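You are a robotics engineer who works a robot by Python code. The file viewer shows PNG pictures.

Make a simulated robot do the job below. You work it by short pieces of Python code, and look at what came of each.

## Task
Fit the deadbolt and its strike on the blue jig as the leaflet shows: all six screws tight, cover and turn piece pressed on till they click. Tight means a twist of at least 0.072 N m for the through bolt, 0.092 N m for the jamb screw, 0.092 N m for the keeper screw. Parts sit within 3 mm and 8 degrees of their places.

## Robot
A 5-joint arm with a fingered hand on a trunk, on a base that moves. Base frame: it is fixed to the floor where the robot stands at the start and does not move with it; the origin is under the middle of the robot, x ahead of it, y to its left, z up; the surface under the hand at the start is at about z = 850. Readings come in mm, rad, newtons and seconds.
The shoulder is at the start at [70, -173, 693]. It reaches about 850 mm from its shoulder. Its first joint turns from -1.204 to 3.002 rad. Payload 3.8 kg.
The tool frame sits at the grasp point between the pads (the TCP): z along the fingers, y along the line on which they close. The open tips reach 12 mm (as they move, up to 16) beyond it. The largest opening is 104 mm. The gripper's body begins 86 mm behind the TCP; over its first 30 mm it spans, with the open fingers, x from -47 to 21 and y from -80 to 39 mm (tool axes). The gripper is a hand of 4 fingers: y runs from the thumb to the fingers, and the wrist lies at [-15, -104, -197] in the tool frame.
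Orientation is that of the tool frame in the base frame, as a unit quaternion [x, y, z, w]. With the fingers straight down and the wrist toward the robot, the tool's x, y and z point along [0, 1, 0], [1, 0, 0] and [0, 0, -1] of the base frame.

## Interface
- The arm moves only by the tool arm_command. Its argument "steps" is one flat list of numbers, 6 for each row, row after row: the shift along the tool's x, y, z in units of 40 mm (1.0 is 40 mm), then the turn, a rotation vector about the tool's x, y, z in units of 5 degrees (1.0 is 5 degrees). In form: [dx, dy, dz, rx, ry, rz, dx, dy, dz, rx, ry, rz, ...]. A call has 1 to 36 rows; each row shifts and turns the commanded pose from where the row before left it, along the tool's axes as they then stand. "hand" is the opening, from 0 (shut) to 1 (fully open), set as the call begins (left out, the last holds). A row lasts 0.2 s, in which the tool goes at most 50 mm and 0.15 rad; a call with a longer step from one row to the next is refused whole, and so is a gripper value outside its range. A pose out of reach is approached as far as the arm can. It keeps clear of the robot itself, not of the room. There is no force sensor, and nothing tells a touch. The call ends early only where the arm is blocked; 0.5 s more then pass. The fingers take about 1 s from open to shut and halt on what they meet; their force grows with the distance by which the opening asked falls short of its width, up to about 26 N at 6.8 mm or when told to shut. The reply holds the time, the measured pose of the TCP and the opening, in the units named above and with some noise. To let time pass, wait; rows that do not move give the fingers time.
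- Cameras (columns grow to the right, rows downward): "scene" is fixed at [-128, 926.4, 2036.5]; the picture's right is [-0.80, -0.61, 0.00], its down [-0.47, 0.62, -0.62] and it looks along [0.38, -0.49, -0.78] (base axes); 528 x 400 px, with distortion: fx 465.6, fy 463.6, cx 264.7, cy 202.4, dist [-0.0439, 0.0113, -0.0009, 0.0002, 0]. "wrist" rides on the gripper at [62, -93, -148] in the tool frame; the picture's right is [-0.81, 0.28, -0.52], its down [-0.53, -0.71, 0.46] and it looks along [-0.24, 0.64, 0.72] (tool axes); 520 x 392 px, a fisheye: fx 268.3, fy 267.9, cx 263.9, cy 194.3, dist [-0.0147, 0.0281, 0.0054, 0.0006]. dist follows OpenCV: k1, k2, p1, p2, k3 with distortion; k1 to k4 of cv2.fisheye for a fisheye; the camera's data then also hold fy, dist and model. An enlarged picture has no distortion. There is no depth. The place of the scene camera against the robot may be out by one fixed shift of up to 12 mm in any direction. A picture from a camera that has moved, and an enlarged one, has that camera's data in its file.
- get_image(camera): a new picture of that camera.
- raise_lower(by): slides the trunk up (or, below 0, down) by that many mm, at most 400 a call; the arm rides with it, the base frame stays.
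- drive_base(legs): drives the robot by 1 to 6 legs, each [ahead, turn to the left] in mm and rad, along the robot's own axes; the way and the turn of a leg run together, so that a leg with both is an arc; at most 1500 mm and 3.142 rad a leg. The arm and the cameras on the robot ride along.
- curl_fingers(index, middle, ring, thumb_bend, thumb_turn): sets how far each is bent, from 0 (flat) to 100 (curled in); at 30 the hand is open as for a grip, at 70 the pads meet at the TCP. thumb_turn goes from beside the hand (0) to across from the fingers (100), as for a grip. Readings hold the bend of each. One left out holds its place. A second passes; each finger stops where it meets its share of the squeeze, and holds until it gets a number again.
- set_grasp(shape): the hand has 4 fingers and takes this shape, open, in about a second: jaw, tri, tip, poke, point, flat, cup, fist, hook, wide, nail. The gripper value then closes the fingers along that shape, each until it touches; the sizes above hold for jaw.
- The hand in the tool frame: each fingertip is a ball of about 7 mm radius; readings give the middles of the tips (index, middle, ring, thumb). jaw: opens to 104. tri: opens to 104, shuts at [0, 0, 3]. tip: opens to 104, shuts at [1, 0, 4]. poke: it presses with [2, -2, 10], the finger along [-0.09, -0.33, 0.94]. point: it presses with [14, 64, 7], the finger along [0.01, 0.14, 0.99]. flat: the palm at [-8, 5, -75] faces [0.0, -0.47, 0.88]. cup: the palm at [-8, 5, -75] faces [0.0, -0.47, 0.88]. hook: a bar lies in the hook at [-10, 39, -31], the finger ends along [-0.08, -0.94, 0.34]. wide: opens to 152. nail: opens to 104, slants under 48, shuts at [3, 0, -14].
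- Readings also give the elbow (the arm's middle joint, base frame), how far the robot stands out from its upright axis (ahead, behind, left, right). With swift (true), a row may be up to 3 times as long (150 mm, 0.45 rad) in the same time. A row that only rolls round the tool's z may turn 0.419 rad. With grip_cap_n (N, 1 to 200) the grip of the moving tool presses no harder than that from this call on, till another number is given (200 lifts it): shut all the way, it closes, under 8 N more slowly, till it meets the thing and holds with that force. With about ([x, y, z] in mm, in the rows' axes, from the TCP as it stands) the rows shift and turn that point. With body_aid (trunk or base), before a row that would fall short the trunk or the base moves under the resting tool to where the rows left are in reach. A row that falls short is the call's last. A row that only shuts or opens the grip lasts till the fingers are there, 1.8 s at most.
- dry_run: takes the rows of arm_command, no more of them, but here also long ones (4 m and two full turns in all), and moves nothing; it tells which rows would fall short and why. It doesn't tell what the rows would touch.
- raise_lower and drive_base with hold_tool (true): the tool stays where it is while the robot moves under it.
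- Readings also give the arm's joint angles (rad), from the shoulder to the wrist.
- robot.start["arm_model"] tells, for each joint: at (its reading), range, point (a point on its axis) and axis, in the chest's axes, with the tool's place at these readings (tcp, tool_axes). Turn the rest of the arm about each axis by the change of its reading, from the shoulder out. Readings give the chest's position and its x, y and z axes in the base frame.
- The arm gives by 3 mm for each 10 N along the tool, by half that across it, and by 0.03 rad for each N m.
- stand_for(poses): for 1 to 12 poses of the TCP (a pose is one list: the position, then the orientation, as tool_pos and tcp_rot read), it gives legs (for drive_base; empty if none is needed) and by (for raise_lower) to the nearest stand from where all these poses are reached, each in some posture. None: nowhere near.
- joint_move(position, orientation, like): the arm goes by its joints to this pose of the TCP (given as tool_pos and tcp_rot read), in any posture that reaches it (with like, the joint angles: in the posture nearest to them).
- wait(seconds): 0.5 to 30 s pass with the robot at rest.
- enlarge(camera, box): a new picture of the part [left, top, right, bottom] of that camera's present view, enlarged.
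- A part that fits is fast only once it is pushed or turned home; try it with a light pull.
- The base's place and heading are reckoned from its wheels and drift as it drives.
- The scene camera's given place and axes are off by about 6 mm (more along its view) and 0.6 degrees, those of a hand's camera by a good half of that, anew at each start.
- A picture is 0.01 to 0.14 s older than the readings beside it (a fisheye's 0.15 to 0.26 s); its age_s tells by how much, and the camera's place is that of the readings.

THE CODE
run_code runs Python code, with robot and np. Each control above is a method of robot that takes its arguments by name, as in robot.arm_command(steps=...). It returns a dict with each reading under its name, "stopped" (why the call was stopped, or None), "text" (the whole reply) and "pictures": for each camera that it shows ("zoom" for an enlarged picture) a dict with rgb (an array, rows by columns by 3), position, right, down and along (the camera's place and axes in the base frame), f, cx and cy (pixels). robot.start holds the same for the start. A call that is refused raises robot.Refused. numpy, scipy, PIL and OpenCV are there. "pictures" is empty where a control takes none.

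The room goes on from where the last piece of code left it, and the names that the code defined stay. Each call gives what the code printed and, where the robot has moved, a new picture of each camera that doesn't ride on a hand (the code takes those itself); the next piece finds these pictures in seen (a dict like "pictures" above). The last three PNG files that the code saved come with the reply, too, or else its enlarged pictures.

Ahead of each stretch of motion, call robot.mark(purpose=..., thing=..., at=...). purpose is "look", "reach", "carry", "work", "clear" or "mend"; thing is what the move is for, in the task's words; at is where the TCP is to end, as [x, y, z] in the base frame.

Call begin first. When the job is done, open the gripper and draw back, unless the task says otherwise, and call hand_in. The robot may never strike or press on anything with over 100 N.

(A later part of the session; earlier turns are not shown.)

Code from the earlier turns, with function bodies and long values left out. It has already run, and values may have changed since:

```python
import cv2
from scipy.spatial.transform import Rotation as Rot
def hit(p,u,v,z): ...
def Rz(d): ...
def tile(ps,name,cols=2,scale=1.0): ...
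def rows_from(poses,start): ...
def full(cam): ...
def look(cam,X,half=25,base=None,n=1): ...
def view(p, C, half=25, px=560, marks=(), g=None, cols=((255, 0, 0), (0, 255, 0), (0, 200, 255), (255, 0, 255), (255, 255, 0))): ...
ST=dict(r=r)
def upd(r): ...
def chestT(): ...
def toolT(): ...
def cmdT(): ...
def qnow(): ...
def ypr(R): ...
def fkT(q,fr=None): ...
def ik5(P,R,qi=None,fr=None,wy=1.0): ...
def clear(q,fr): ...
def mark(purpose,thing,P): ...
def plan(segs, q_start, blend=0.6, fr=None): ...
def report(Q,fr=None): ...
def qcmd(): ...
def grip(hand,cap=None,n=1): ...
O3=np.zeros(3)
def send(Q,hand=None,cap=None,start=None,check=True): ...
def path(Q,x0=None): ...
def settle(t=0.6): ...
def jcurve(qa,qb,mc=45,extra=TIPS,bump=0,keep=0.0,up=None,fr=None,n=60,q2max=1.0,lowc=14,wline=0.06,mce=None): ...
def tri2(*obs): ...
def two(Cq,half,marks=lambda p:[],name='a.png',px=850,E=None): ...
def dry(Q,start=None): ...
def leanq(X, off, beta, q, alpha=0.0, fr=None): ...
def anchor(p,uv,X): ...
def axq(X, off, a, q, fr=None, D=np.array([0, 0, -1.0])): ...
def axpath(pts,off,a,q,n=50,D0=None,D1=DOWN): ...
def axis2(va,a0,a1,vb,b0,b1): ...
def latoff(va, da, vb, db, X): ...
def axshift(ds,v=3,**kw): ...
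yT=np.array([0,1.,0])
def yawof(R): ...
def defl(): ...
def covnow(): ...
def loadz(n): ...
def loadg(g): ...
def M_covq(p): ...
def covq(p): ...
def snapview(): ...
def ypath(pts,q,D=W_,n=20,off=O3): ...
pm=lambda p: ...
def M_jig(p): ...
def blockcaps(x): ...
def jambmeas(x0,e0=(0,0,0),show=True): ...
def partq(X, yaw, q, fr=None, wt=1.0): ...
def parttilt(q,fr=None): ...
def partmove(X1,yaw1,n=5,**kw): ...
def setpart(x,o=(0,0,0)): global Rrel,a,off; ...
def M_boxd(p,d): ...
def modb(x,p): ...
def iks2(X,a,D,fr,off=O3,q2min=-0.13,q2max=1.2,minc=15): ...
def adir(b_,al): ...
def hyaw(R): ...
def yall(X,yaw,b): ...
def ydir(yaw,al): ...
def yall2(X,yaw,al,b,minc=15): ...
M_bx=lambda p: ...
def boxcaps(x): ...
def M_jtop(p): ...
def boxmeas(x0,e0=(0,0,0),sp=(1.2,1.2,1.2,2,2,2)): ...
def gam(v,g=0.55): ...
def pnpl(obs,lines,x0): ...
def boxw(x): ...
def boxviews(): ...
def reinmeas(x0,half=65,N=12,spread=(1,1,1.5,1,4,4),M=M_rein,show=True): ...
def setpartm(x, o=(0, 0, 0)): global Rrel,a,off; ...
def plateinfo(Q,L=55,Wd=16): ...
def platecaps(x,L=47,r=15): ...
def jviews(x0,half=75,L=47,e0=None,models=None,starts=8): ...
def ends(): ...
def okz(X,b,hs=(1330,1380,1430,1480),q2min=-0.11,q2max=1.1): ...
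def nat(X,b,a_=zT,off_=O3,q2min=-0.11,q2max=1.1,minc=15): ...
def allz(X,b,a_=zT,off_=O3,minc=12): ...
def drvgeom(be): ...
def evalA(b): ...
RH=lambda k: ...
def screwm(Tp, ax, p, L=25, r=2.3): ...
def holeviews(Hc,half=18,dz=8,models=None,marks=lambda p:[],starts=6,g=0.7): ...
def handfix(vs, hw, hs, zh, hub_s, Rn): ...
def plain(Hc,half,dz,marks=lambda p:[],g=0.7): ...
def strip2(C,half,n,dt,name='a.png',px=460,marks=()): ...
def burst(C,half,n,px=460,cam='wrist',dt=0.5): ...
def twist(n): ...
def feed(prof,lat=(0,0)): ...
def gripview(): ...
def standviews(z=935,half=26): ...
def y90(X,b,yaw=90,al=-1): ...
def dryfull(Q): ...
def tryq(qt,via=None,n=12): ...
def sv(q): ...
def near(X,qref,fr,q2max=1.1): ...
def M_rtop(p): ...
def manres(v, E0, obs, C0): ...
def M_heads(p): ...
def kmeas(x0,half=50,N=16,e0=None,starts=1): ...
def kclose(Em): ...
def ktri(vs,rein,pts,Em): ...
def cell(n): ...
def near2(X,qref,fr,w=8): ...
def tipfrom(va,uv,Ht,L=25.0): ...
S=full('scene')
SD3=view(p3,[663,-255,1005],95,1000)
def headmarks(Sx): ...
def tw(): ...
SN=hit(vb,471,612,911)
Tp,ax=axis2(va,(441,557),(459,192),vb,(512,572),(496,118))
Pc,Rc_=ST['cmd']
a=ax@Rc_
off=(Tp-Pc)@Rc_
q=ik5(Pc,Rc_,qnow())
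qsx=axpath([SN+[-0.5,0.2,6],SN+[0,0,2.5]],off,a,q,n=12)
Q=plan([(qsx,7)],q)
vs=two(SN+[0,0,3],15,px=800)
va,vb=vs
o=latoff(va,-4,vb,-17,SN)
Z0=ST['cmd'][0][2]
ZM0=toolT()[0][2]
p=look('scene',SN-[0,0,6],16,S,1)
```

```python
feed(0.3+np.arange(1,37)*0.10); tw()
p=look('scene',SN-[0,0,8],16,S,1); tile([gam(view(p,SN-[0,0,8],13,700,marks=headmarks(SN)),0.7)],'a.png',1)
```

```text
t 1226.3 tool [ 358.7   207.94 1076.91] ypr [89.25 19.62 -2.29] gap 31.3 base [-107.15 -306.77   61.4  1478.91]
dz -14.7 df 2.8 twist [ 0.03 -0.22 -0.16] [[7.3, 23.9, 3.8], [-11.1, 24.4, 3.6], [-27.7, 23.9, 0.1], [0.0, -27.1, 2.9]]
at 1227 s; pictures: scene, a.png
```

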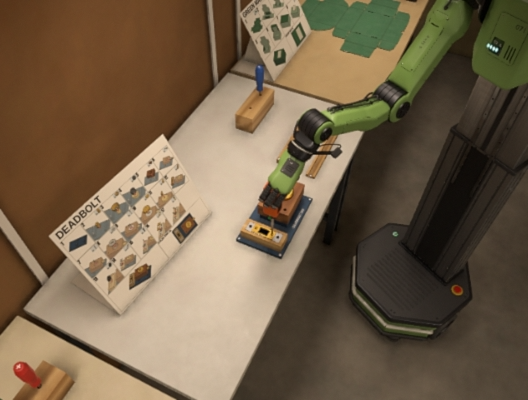

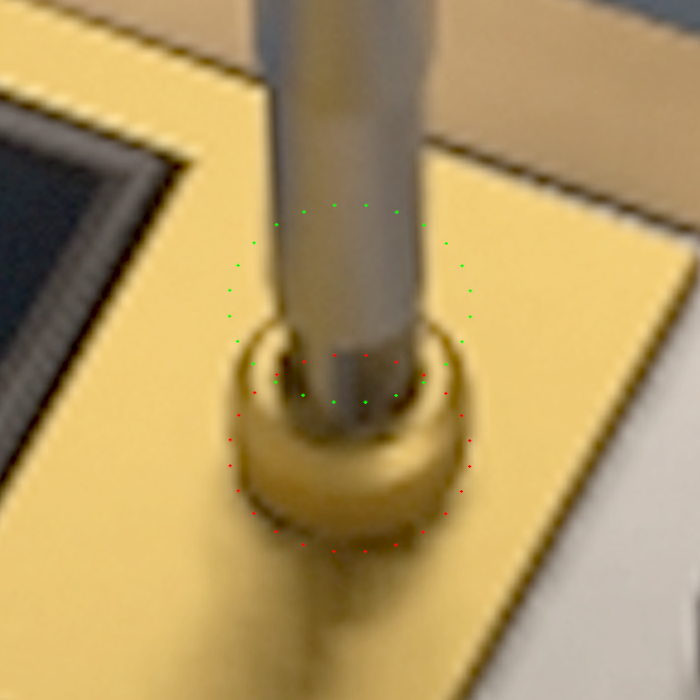

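```python
feed(np.r_[1.0,2.0,2.0+np.arange(1,9)*0.1,4.0,5.2,5.7,5.8,5.9,6.0,6.0,6.0]); tw()
p=look('scene',SN-[0,0,8],16,S,1); settle(0.5); tw(); p2=look('scene',SN-[0,0,8],16,S,1)
feed([-3,-6.5]); tw()
pw=look('wrist',SN-[0,0,8],16,None,2)
tile([gam(view(p_,SN-[0,0,9],10,630,marks=headmarks(SN)[:1]),0.7) for p_ in (p,p2,pw)],'a.png',3)
```

```text
t 1230.5 tool [ 358.66  208.25 1074.01] ypr [89.36 19.86 -2.07] gap 31.9 base [-108.72 -307.99   61.4  1477.61]
dz -17.6 df 5.9 twist [ 0.21 -0.46 -0.  ] [[7.2, 22.2, 4.1], [-11.0, 24.3, 2.5], [-27.8, 24.2, 0.8], [1.1, -26.9, 2.9]]
dz -17.9 df 5.6 twist [ 0.08 -0.45  0.09] [[7.1, 23.1, 4.3], [-11.0, 24.3, 2.5], [-27.8, 24.2, 0.8], [1.1, -26.9, 2.9]]
t 1233.9 tool [ 359.37  206.17 1075.51] ypr [89.36 19.8  -2.63] gap 31.9 base [-106.12 -305.65   61.4  1477.91]
dz -16.1 df 0.9 twist [-0.35 -0.4  -0.02] [[6.0, 24.5, 4.3], [-11.8, 24.1, 4.0], [-27.8, 24.2, 0.8], [1.8, -25.8, 2.5]]
at 1234 s; pictures: scene, a.png
```

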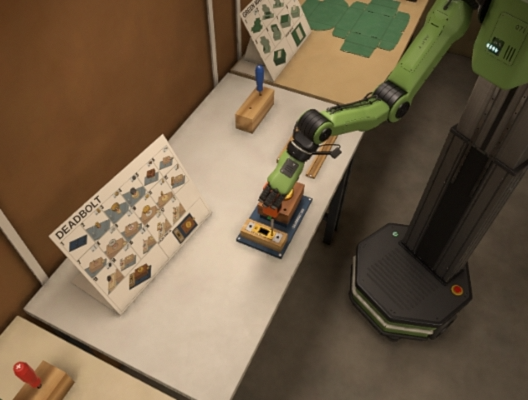

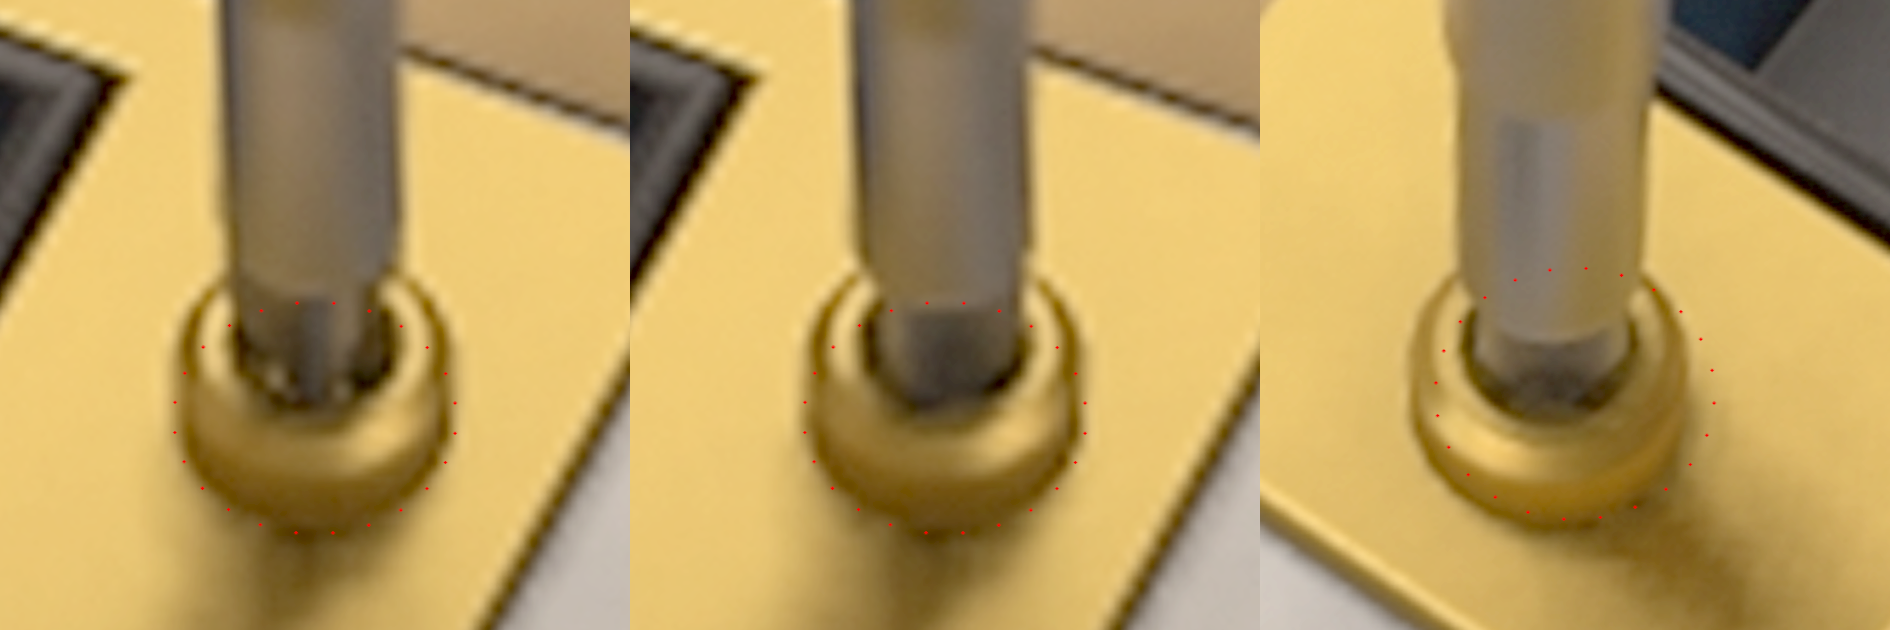

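```python
Pc,Rc_=ST['cmd']; q=ik5(Pc,Rc_,qnow()); X=Pc+Rc_@off; D=Rc_@a
Q1=np.array([axq(X-[0,0,dz],off,a,q,D=D) for dz in (4,7.8,8.4,8.4,8.4,8.4)]); Q2=np.array([axq(X-[0,0,dz],off,a,q,D=D) for dz in (3,-3,-11,-19)])
F1=[fkT(k) for k in Q1]; r1=rows_from(F1,ST['cmd']); F2=[fkT(k) for k in Q2]; r2=rows_from(F2,F1[-1])
ra=upd(robot.arm_command(steps=r1)); Pa,Ra=toolT(); mark('carry','power driver',F2[-1][0]); rb=upd(robot.arm_command(steps=r2)); ST['cmd']=F2[-1]
print(ra['time_s'],ra['fingertips'],'twist',np.degrees(Rot.from_matrix(Ra@F1[-1][1].T).as_rotvec()).round(2),'dz',Pa[2]-ZM0,'df',Pa[2]-ZM0-(F1[-1][0][2]-Z0))
tw0=twist(1); print(ST['r']['fingertips'])
vs=two(SN+[0,0,20],50,px=950)
ps=look('scene',[355,206.6,899],26,S,10); pw=look('wrist',[355,206.6,899],28,None,4); vh=[gam(view(p,[355,206.6,898],20,900),0.7) for p in (pw,ps)]; tile(vh,'b.png',2)
```

```text
1235.2 [[6.0, 22.9, 3.1], [-11.8, 24.1, 4.0], [-27.3, 24.9, -0.1], [-1.2, -27.1, 3.0]] twist [ 0.38 -0.84  0.09] dz -16.700000000000273 df 8.699999965029747
[[ 0.01 -0.44 -0.29  5.47 -3.41  0.2 ]]
[[5.8, 24.5, 4.1], [-11.8, 24.1, 4.0], [-26.0, 23.4, 0.5], [2.0, -26.4, 3.2]]
at 1238 s; pictures: scene, a.png, b.png
```

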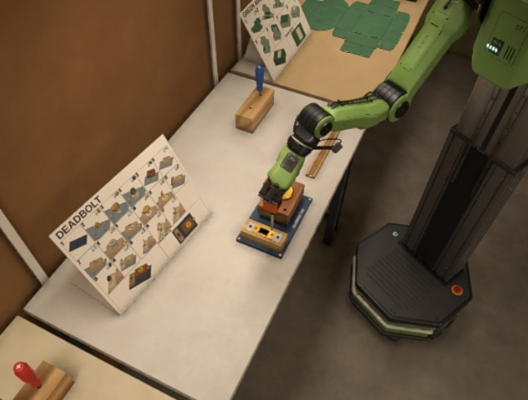

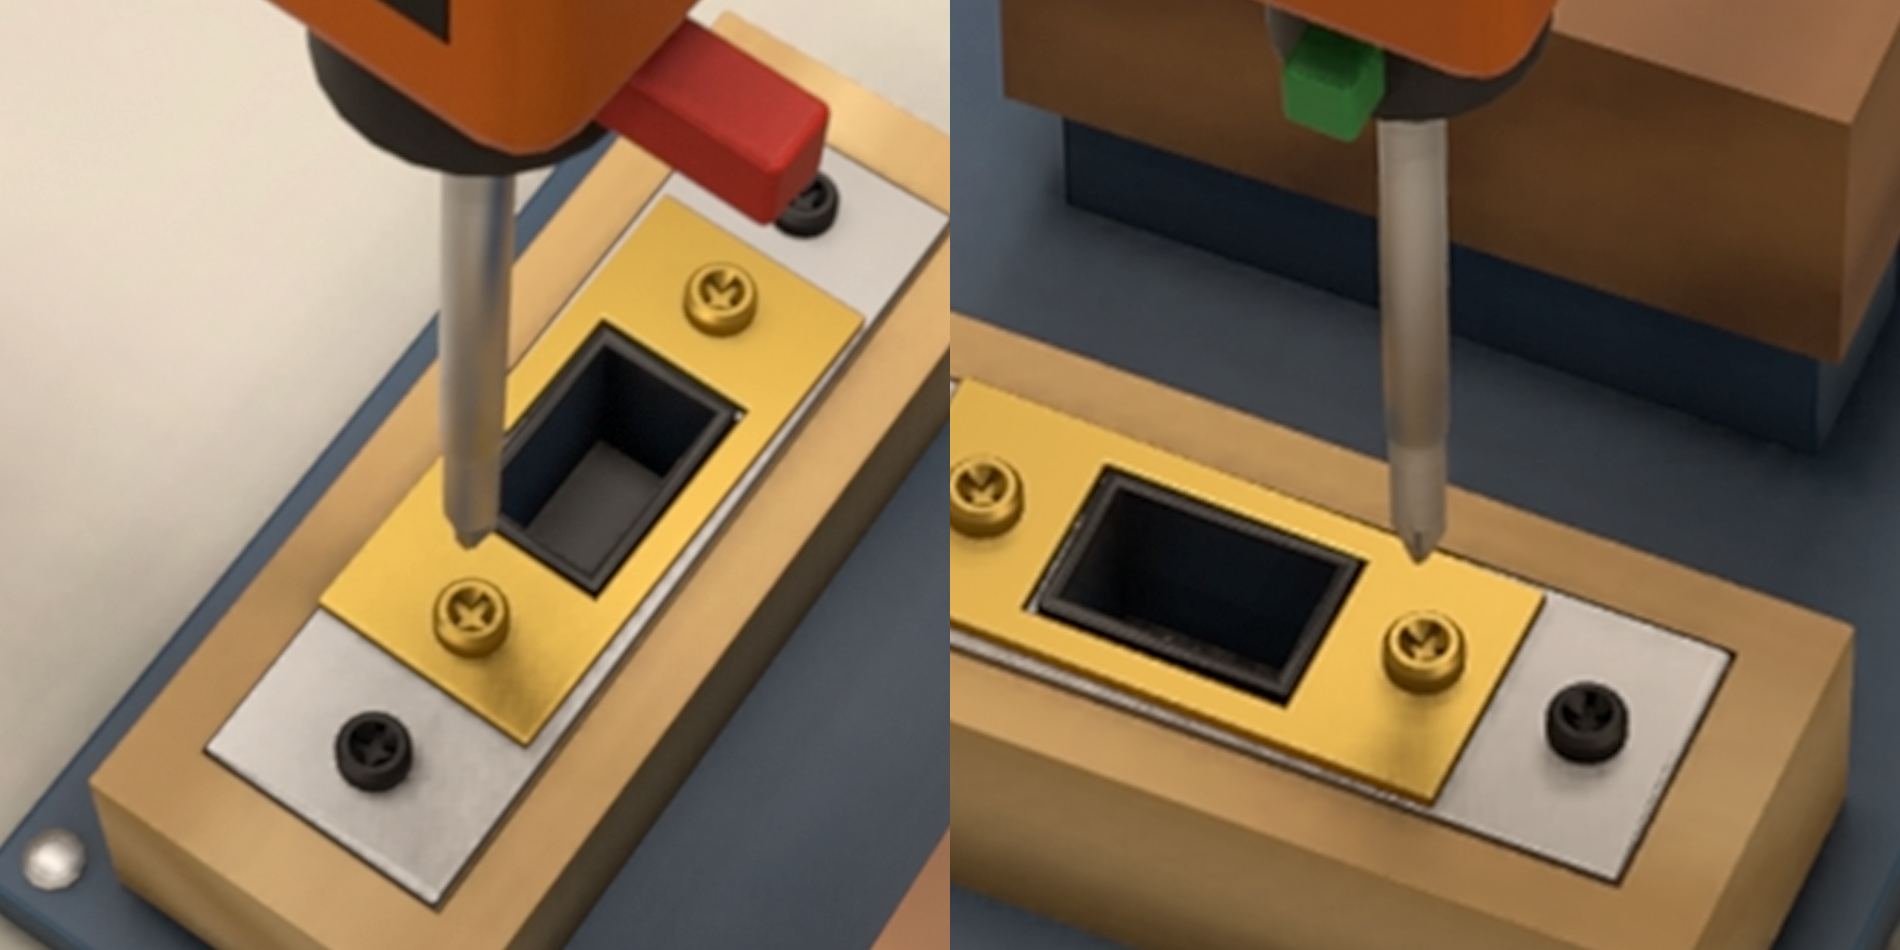

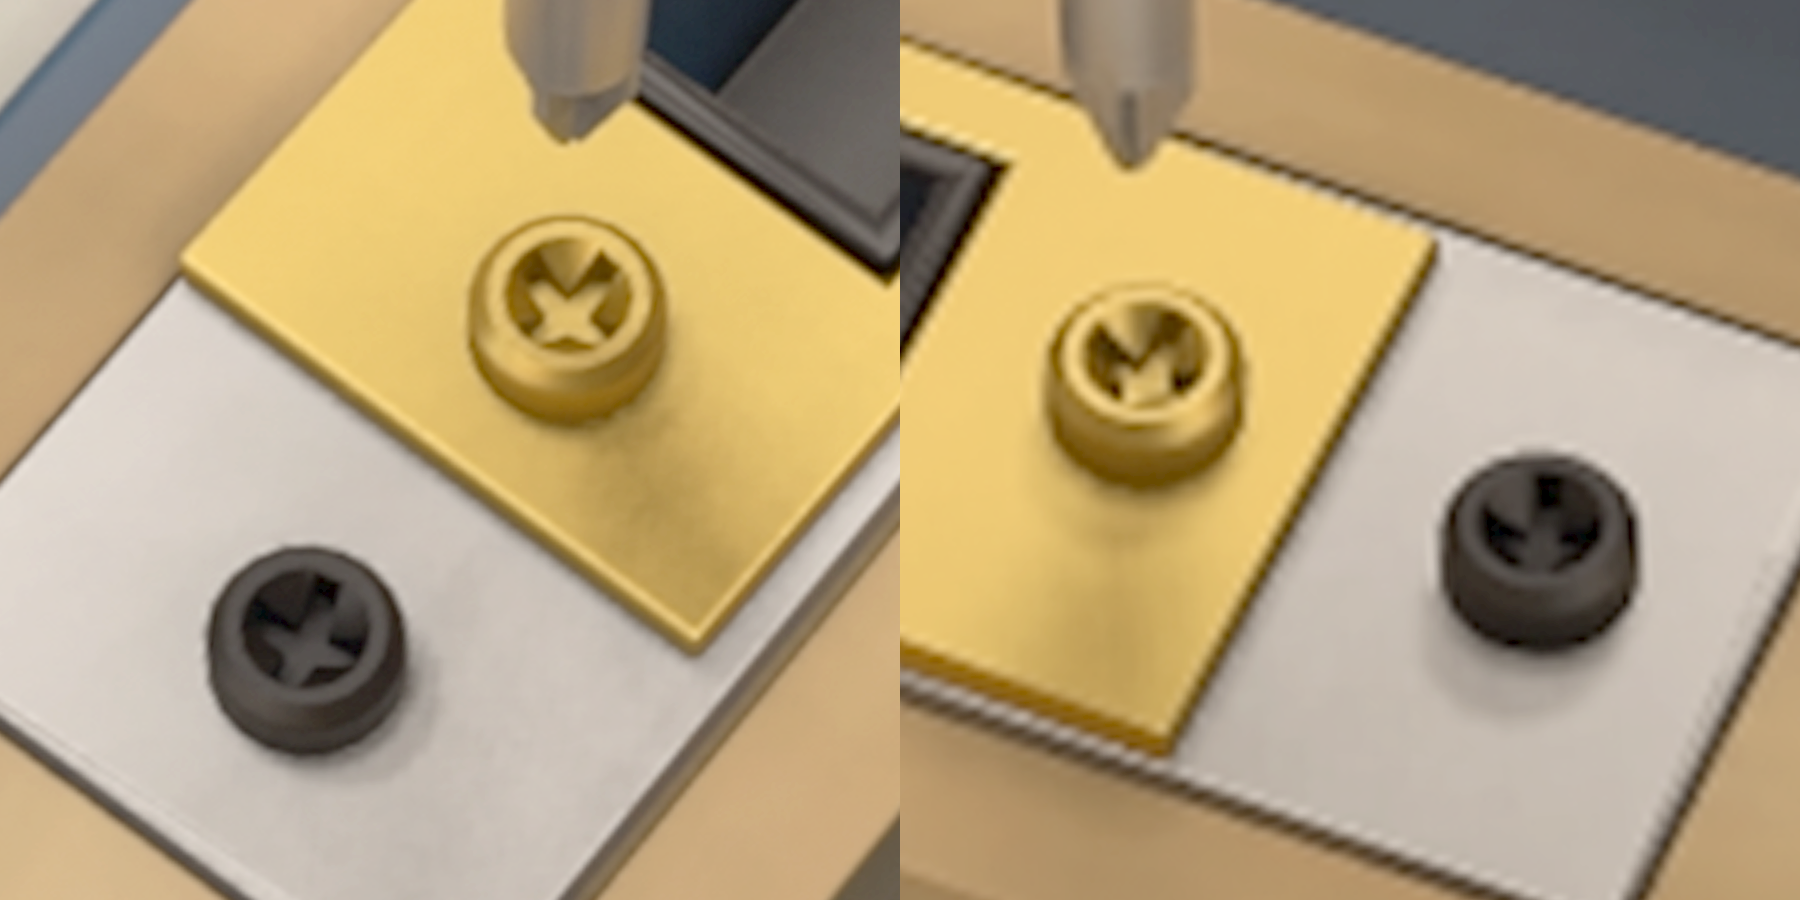

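```python
va,vb=vs; Hs=hit(vb,474,644,900.7); print(Hs); va=anchor(va,(471,610),Hs)
for nm,a_,b_ in (('far brass',(720,293),(35,487)),('near black',(374,745),(637,714))):
    X,e=tri2((va,a_),(vb,b_)); print(nm,X.round(2),np.round(e[0],2))
Tp,ax=axis2(va,(470,549),(477,180),vb,(468,565),(462,126))
print(ST['cmd'][0],cmdT()[0],toolT()[0])
S=full('scene')
r=robot.enlarge(camera='scene',box=[45,128,215,320]); im=r['pictures']['zoom']['rgb']; print(im.shape)
from PIL import Image
ims=[]
for box in ([48,130,160,230],[110,130,215,230],[70,210,160,318],[120,195,215,300]):
    z=np.mean([robot.enlarge(camera='scene',box=box)['pictures']['zoom']['rgb'] for i in range(4)],0).astype(np.uint8); ims.append(cv2.resize(z,(900,int(900*z.shape[0]/z.shape[1])),interpolation=cv2.INTER_CUBIC))
Image.fromarray(cv2.resize(im,None,fx=2,fy=2,interpolation=cv2.INTER_CUBIC)).save('a.png'); Image.fromarray(ims[2]).save('b.png'); Image.fromarray(ims[3]).save('c.png')
```

```text
[364.554 207.341 900.7  ]
far brass [416.21 206.61 900.73] 0.1
near black [345.59 207.44 898.21] 0.03
tip [365.02 207.73 915.52] [0.07 0.07] dir [-0.01   0.005 -1.   ]
[ 356.057  210.686 1092.21 ] [ 360.557  207.511 1093.159] [ 361.528  207.275 1092.413]
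(399, 528, 3)
at 1238 s; pictures: scene, a.png, b.png, c.png
```

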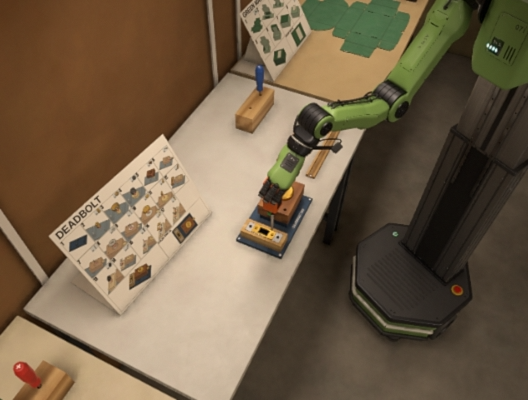

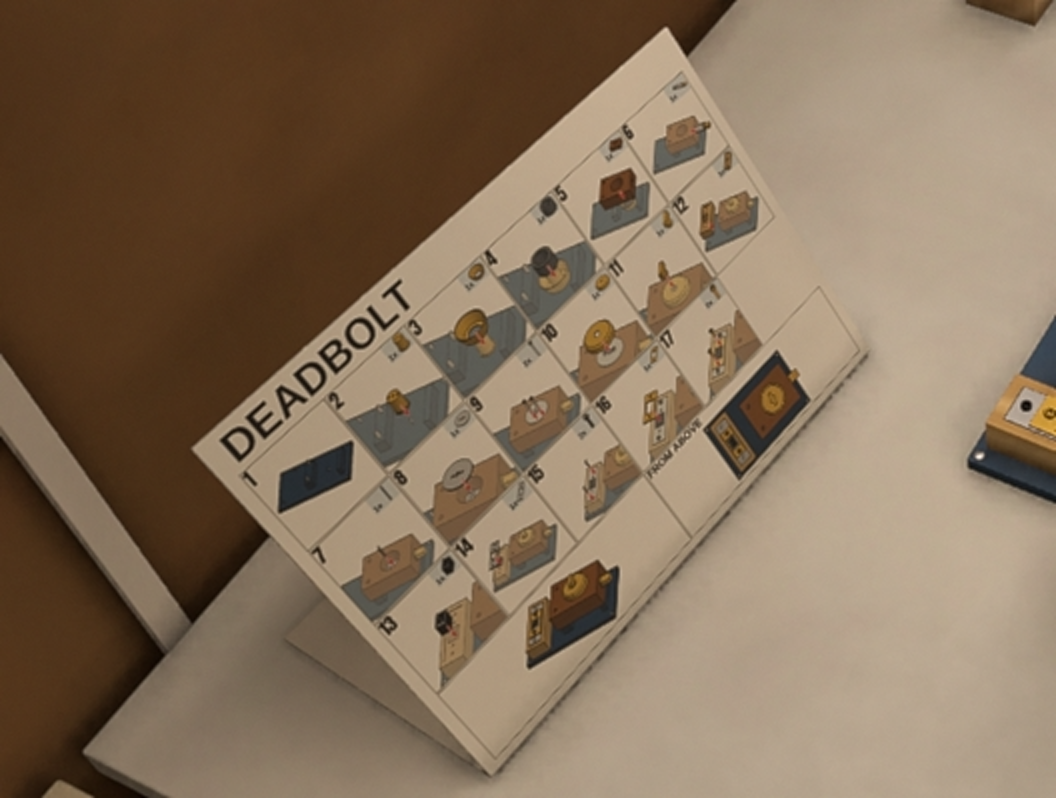

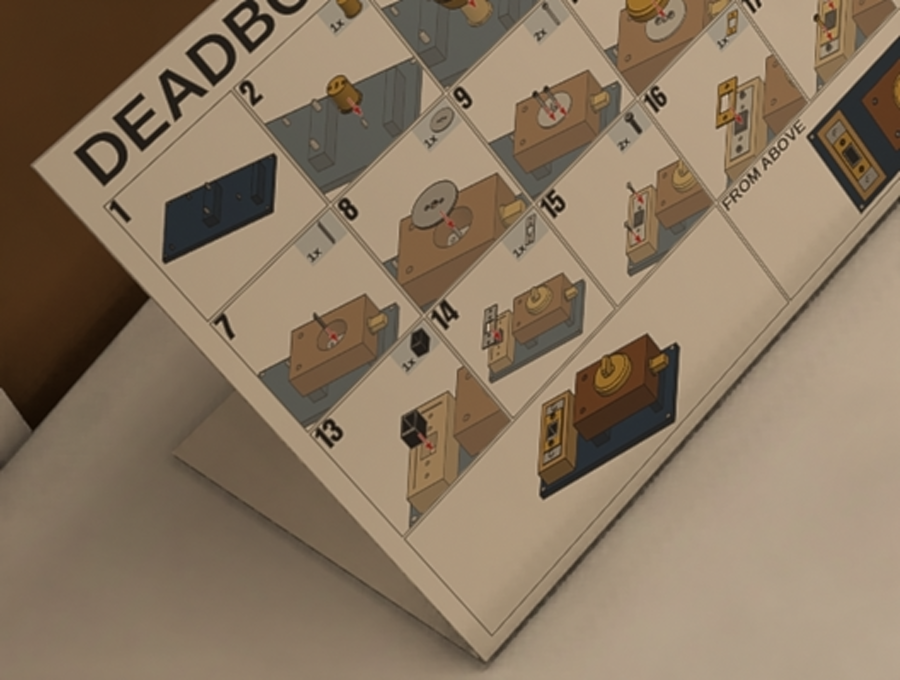

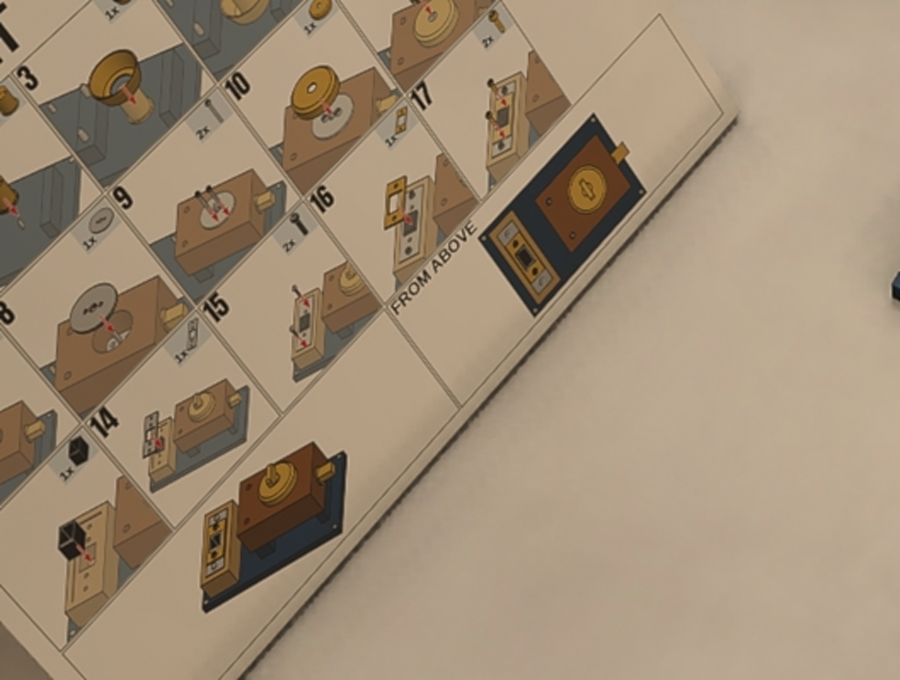

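```python
q=qcmd(); Pc,Rc_=ST['cmd']; print(ax@Rc_,(Tp-Pc)@Rc_,a,off)
a=ax@Rc_; off=(Tp-Pc)@Rc_; HOLED=np.array([665.1,-255.8,920.])
qsx=axpath([[395,212,936],[458,192,955],[502,90,966],[560,-75,965],[640,-220,946],HOLED+[0,0,13]],off,a,q,n=80)
Q=plan([(qsx,34)],q); report(Q); print(np.array([np.r_[fkT(x)[0]+fkT(x)[1]@off,yawof(fkT(x)[1]),x[1]] for x in Q]).round(1))
qe=axq(HOLED-[0,0,65],off,a,Q[-1]); print('yaw at the bottom',yawof(fkT(qe)[1]))
assert abs(yawof(fkT(qe)[1]))<20
mark('carry','power driver',fkT(qe)[0]); send(Q); settle(0.5); print(ST['r']['fingertips'])
vs=standviews(945,36)
```

```text
[0.35  0.04  0.936] [ 56.308   6.584 168.407] [0.339 0.036 0.94 ] [ 52.07    2.598 171.226]
rows 23 clear (82, 'drv') end [ 668.1 -250.2 1110.6] [-22.79  -9.89 -17.61] [ 0.54  0.83  0.99 -1.62  0.87]
[[ 373.7  209.1  921.7   88.1   -0. ]
 [ 395.2  211.2  934.8   85.6    0. ]
 [ 424.7  207.1  946.6   81.7    0.1]
 [ 454.2  192.7  954.1   77.2    0.1]
 [ 476.5  167.9  959.1   72.5    0.2]
 [ 490.2  136.6  962.6   67.8    0.2]
 [ 499.1  103.2  965.    62.9    0.3]
 [ 507.4   69.6  966.4   57.6    0.3]
 [ 516.7   36.9  967.1   51.8    0.4]
 [ 526.6    6.8  967.1   45.9    0.4]
 [ 536.7  -20.4  966.7   40.     0.5]
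 [ 546.9  -45.4  966.    34.     0.5]
 [ 556.9  -68.4  965.1   28.1    0.6]
 [ 566.9  -89.8  964.1   22.2    0.6]
 [ 576.7 -109.9  963.    16.2    0.7]
 [ 586.4 -129.   961.7   10.3    0.7]
 [ 596.4 -147.5  959.9    4.4    0.7]
 [ 606.7 -165.9  957.6   -1.6    0.7]
 [ 617.8 -184.7  954.4   -7.5    0.8]
 [ 630.8 -205.2  949.8  -13.5    0.8]
 [ 646.2 -228.1  943.   -18.9    0.8]
 [ 659.6 -248.   936.   -22.3    0.8]
 [ 665.1 -255.8  933.   -23.2    0.8]]
yaw at the bottom -12.877313079157267
t 1243.9 tool [ 667.93 -249.88 1113.51] ypr [-22.8  -10.06 -17.6 ] gap 31.6 base [-105.82 -306.73   61.4  1477.61]
[[5.8, 24.5, 4.1], [-11.8, 24.1, 4.0], [-26.9, 24.2, -0.2], [0.2, -27.2, 2.7]]
at 1244 s; pictures: scene, a.png
```

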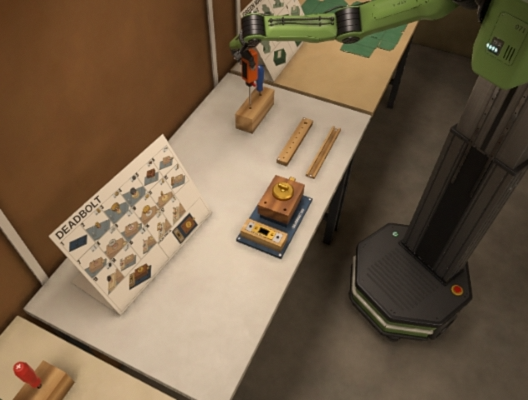

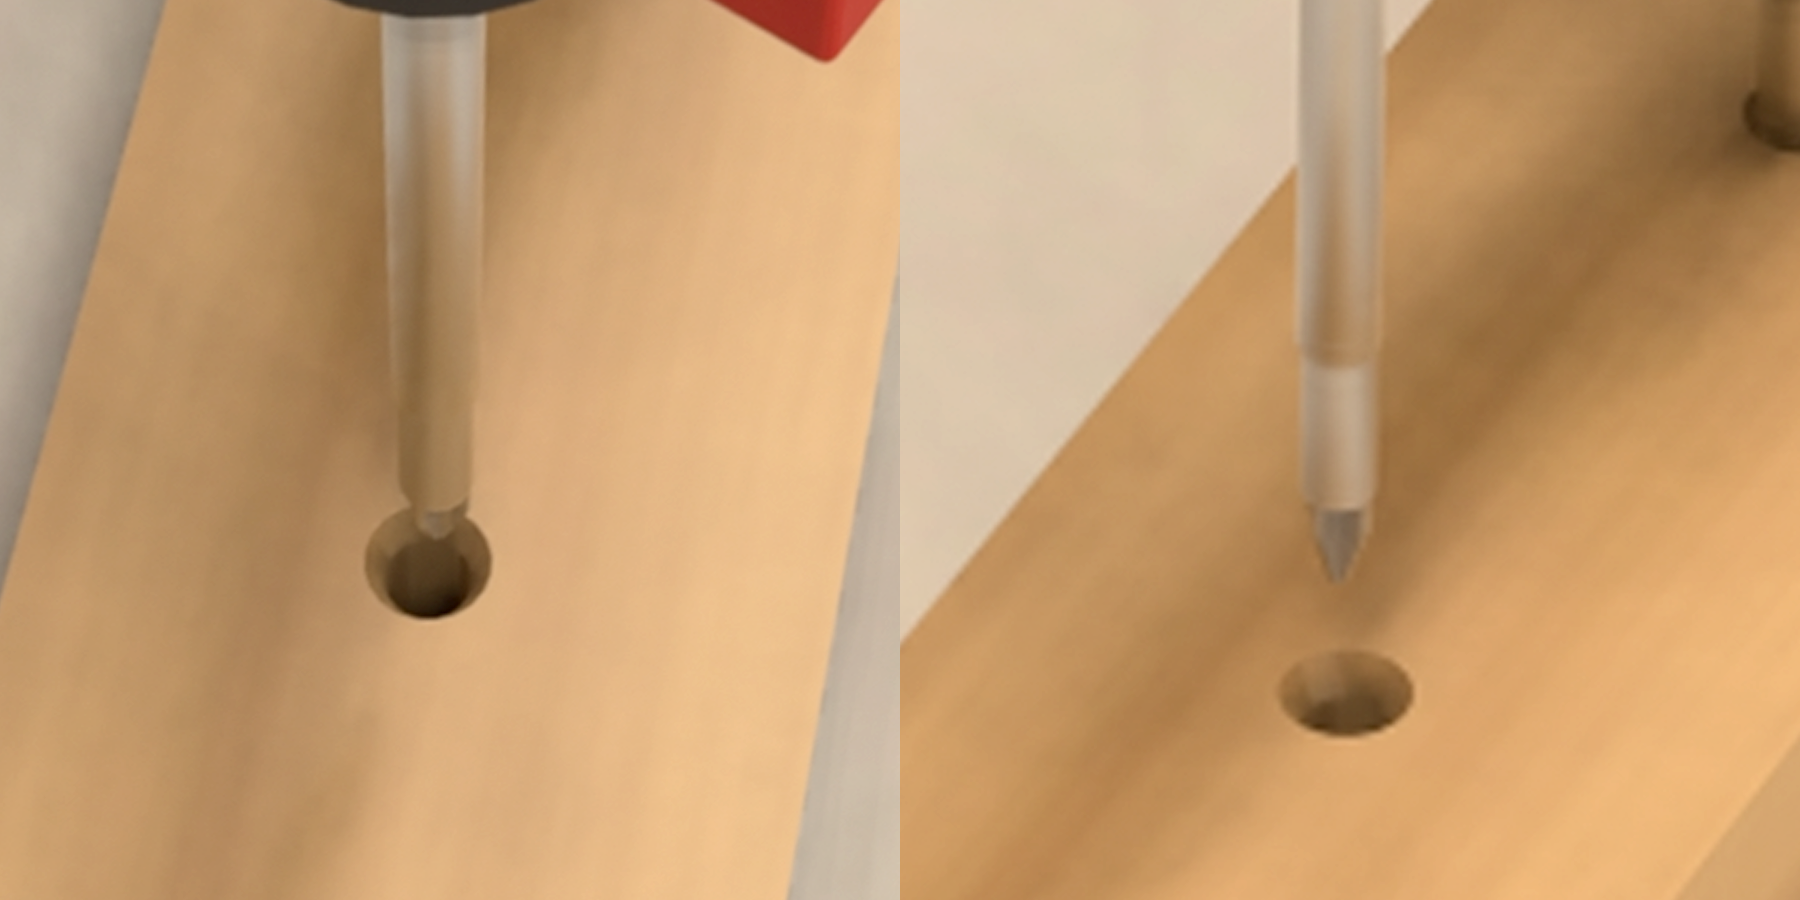

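```python
va,vb=vs; Hh=hit(vb,446,692,920); print(Hh); va=anchor(va,(428,562),Hh)
Tp,e=tri2((va,(437,538)),(vb,(438,583))); print(Tp-Hh,np.round(e,2),hit(va,437,538,935)-Hh,hit(vb,438,583,935)-Hh)
d=Hh-Tp*0.5-0.25*(hit(va,437,538,935)+hit(vb,438,583,935)); print(d)
axshift([[d[0],d[1],d[2]+6],[0,0,-5]],v=4); settle(0.5); vs=standviews(935,28)
```

```text
[ 665.148 -255.667  920.   ]
[-1.838  5.033 15.739] [0. 0.] [-1.765  4.686 15.   ] [-1.431  4.228 15.   ]
[  1.718  -4.745 -15.37 ]
t 1246.1 tool [ 669.96 -254.57 1097.71] ypr [-22.38  -9.93 -17.72] gap 31.4 base [-106.49 -307.01   61.4  1478.01]
at 1247 s; pictures: scene, a.png
```

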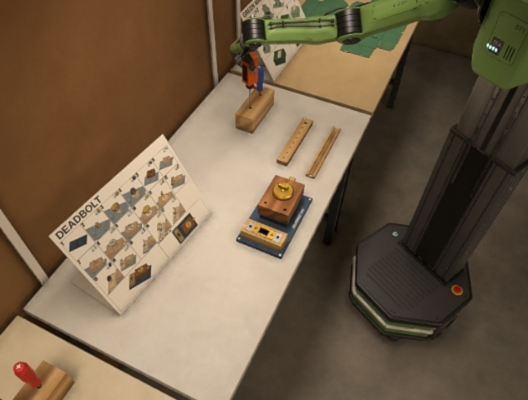

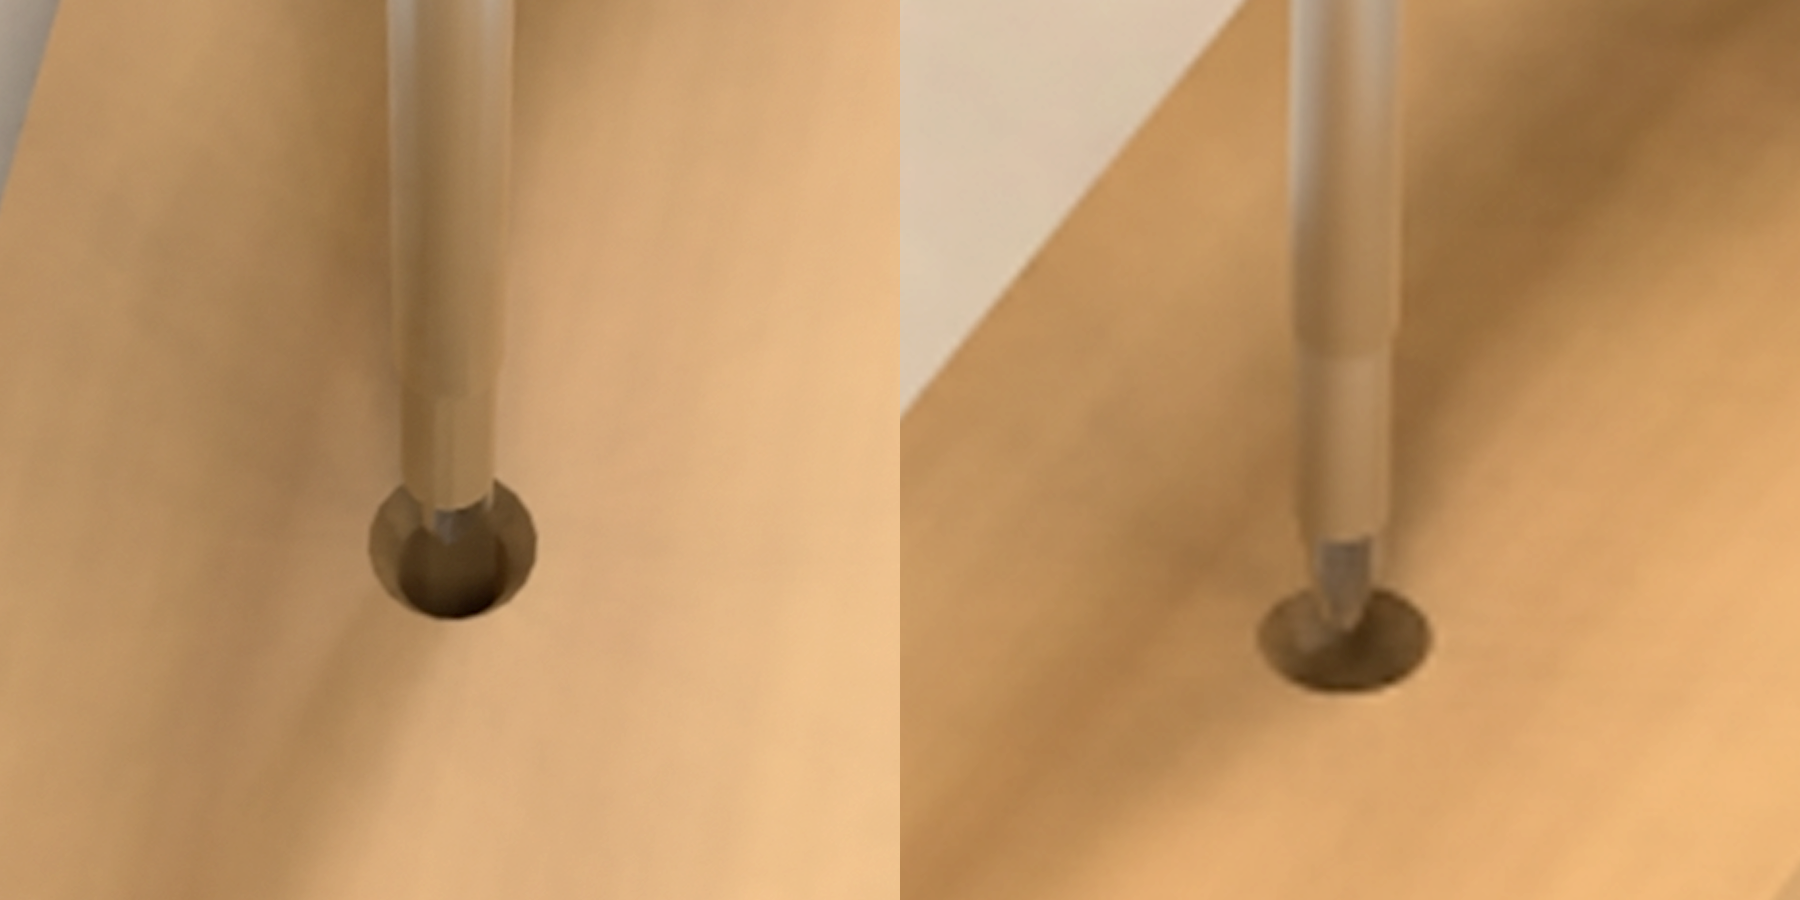

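```python
Pc,Rc_=ST['cmd']; X=Pc+Rc_@off; q=ik5(Pc,Rc_,qnow()); print(X)
qsx=axpath([X-[0,0,7],X-[0,0,14]],off,a,q,n=8); qs2=axpath([X-[0,0,58]],off,a,qsx[-1],n=12); qs3=axpath([X-[0,0,64.8]],off,a,qs2[-1],n=4)
Q=plan([(qsx,5),(qs2,12),(qs3,3)],q); report(Q); send(Q); settle(0.5); defl()
ps=look('scene',np.array([662,-255,1000.]),100,S,4); vsn=view(ps,[663,-255,1005],95,1000); tile([vsn,SD3],'a.png',2,0.9)
```

```text
[ 666.818 -260.545  918.63 ]
rows 9 clear (6, 'drv') end [ 668.8 -254.6 1031.4] [-12.93  -6.73 -19.04] [ 0.45  0.77  0.88 -1.34  0.83]
t 1248.6 tool [ 669.04 -252.55 1032.21] ypr [-13.14  -7.05 -19.03] gap 31.2 base [-106.74 -306.75   61.4  1478.01]
cmd [ 668.78 -254.55 1031.41] defl [0.14 1.93 0.7 ] tips [[5.8, 24.5, 4.1], [-11.8, 24.1, 4.0], [-26.9, 24.2, -0.2], [0.2, -27.2, 2.7]] [57.0, 57.0, 58.0, 55.0, 100.0]
at 1249 s; pictures: scene, a.png
```

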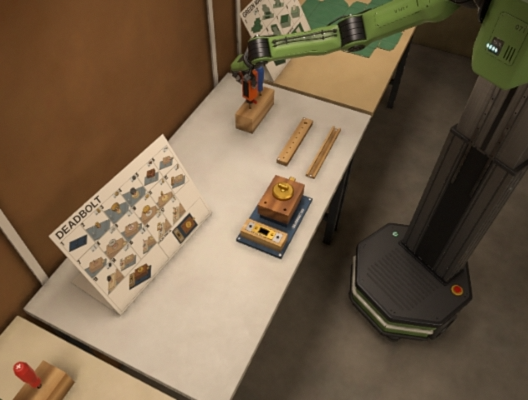

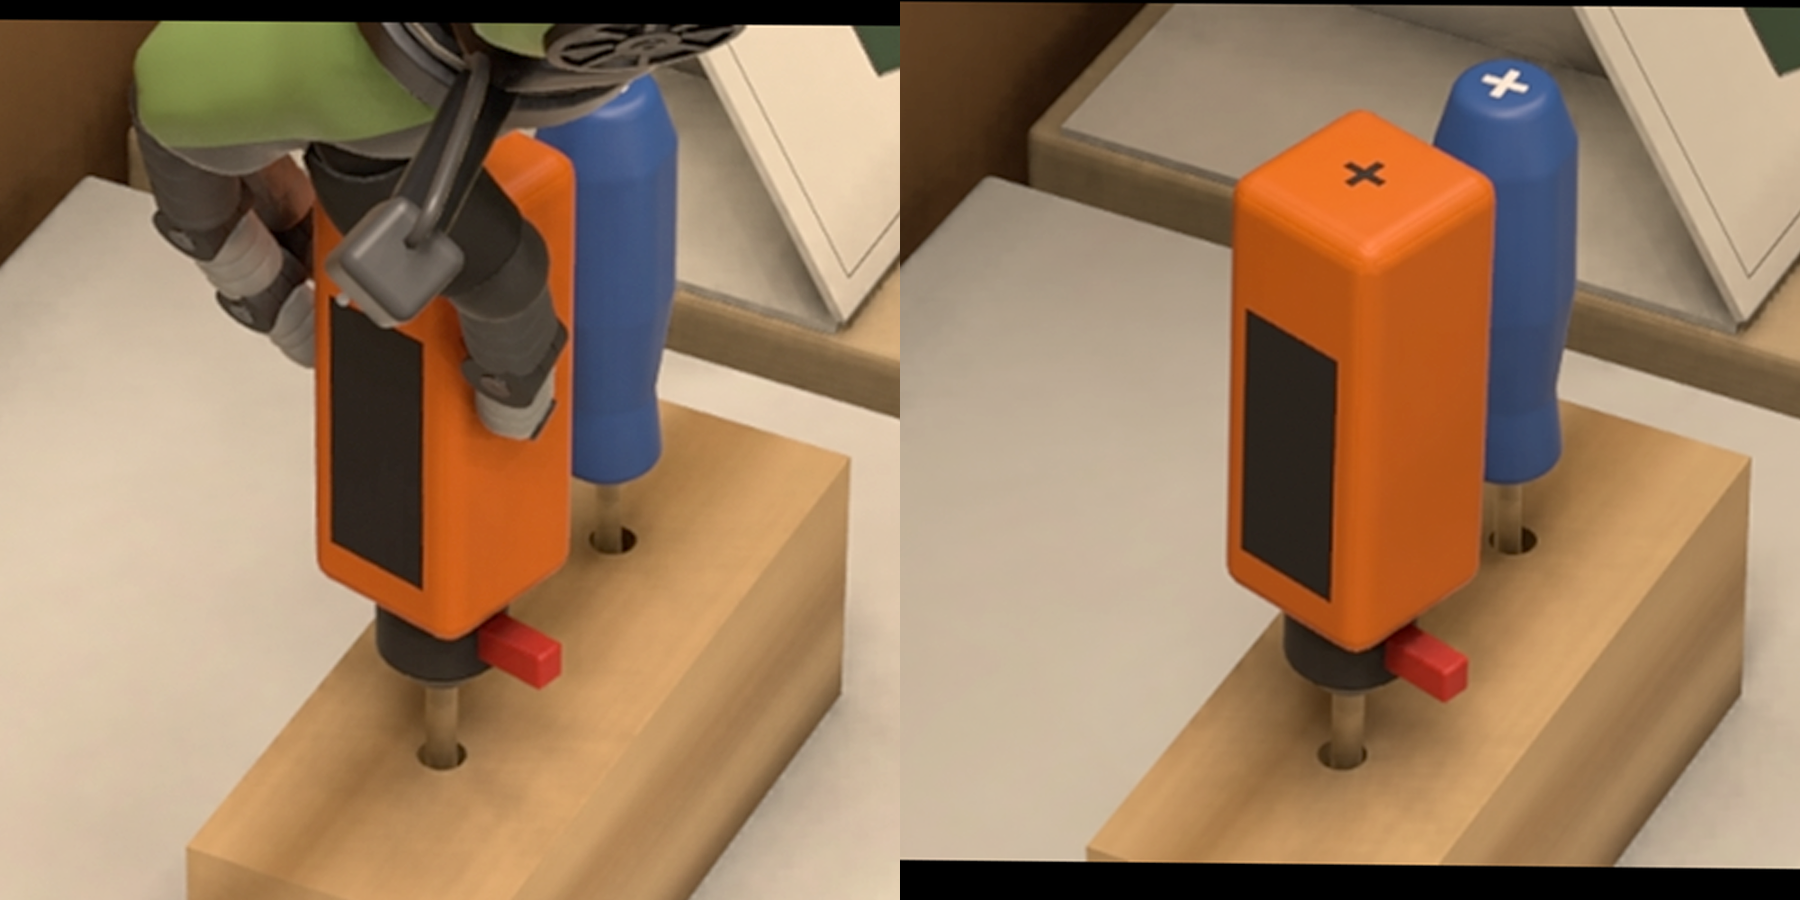

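```python
Pc,Rc_=ST['cmd']; yd=yawof(Rc_); wD=Rz(yd)[:,1]; vD=Rz(yd)[:,0]
q=ik5(Pc,Rc_,qnow()); q1=axpath([Pc+22*wD+[0,0,16],Pc+56*wD+[0,0,48]],O3,yT,q,n=20,D1=Rc_@yT)
qe=leanq(np.array([520,-130,1110.]),O3,0,q1[-1],alpha=0)[0]; qe=near2(np.array([520,-130,1110.]),q1[-1],chestT(),20); print(qe.round(2),fkT(qe)[0].round(),ypr(fkT(qe)[1]).round())
Qc=jcurve(q1[-1],qe,bump=8,lowc=40,mc=45); Q=plan([(q1,20),(Qc,34)],q); report(Q); path(Q); print([clear(q_,chestT()) for q_ in Q]); t=dry(Q); print(t); assert t.startswith('every')
mark('clear','power driver',fkT(qe)[0])
grip(70/104); send(Q); settle(0.8)
S=full('scene'); SD4=view(look('scene',[663,-255,1010],95,S,8),[663,-255,1005],95,1000); tile([SD4,SD3],'a.png',2,0.9)
```

```text
[ 0.72  0.59  1.   -1.92  0.74] [ 559. -120. 1109.] [-13. -26. -16.]
rows 10 clear (12, 'drv') end [ 559.  -120.3 1109.3] [-13.27 -26.05 -16.05] [ 0.72  0.59  1.   -1.92  0.74]
[[ 670.6 -246.7 1037.   -13.    -6.6  -18.3    0.8]
 [ 674.2 -231.7 1048.8  -13.    -6.2  -16.8    0.8]
 [ 677.6 -217.3 1061.8  -13.    -5.9  -15.4    0.8]
 [ 679.  -203.3 1075.   -13.    -5.9  -14.2    0.8]
 [ 668.7 -187.2 1086.3  -12.9   -7.9  -13.9    0.7]
 [ 644.3 -170.  1095.7  -13.2  -12.5  -14.4    0.7]
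 [ 615.3 -154.5 1102.8  -13.9  -17.8  -15.     0.7]
 [ 587.5 -139.6 1107.3  -14.2  -22.3  -15.5    0.6]
 [ 566.6 -126.4 1109.3  -13.8  -25.2  -15.9    0.6]
 [ 559.  -120.3 1109.3  -13.3  -26.1  -16.     0.6]]
[(12, 'drv'), (24, 'drv'), (40, 'drv'), (56, 'drv'), (70, 'drv'), (82, 'drv'), (94, 'drv'), (104, 'drv'), (113, 'drv'), (118, 'drv')]
every row is in reach
t 1251.2 tool [ 668.47 -254.88 1032.51] ypr [-13.14  -7.05 -19.03] gap 71.4 base [-106.27 -305.93   61.4  1478.01]
[[6.0, 41.8, 3.8], [-11.0, 41.6, 4.2], [-28.2, 42.3, -0.2], [-1.4, -43.0, 2.8]] [43.0, 43.0, 43.0, 42.0, 99.0]
t 1254.3 tool [ 559.32 -119.28 1109.91] ypr [-13.02 -25.89 -15.94] gap 71.5 base [-106.27 -305.93   61.4  1478.01]
at 1255 s; pictures: scene, a.png
```

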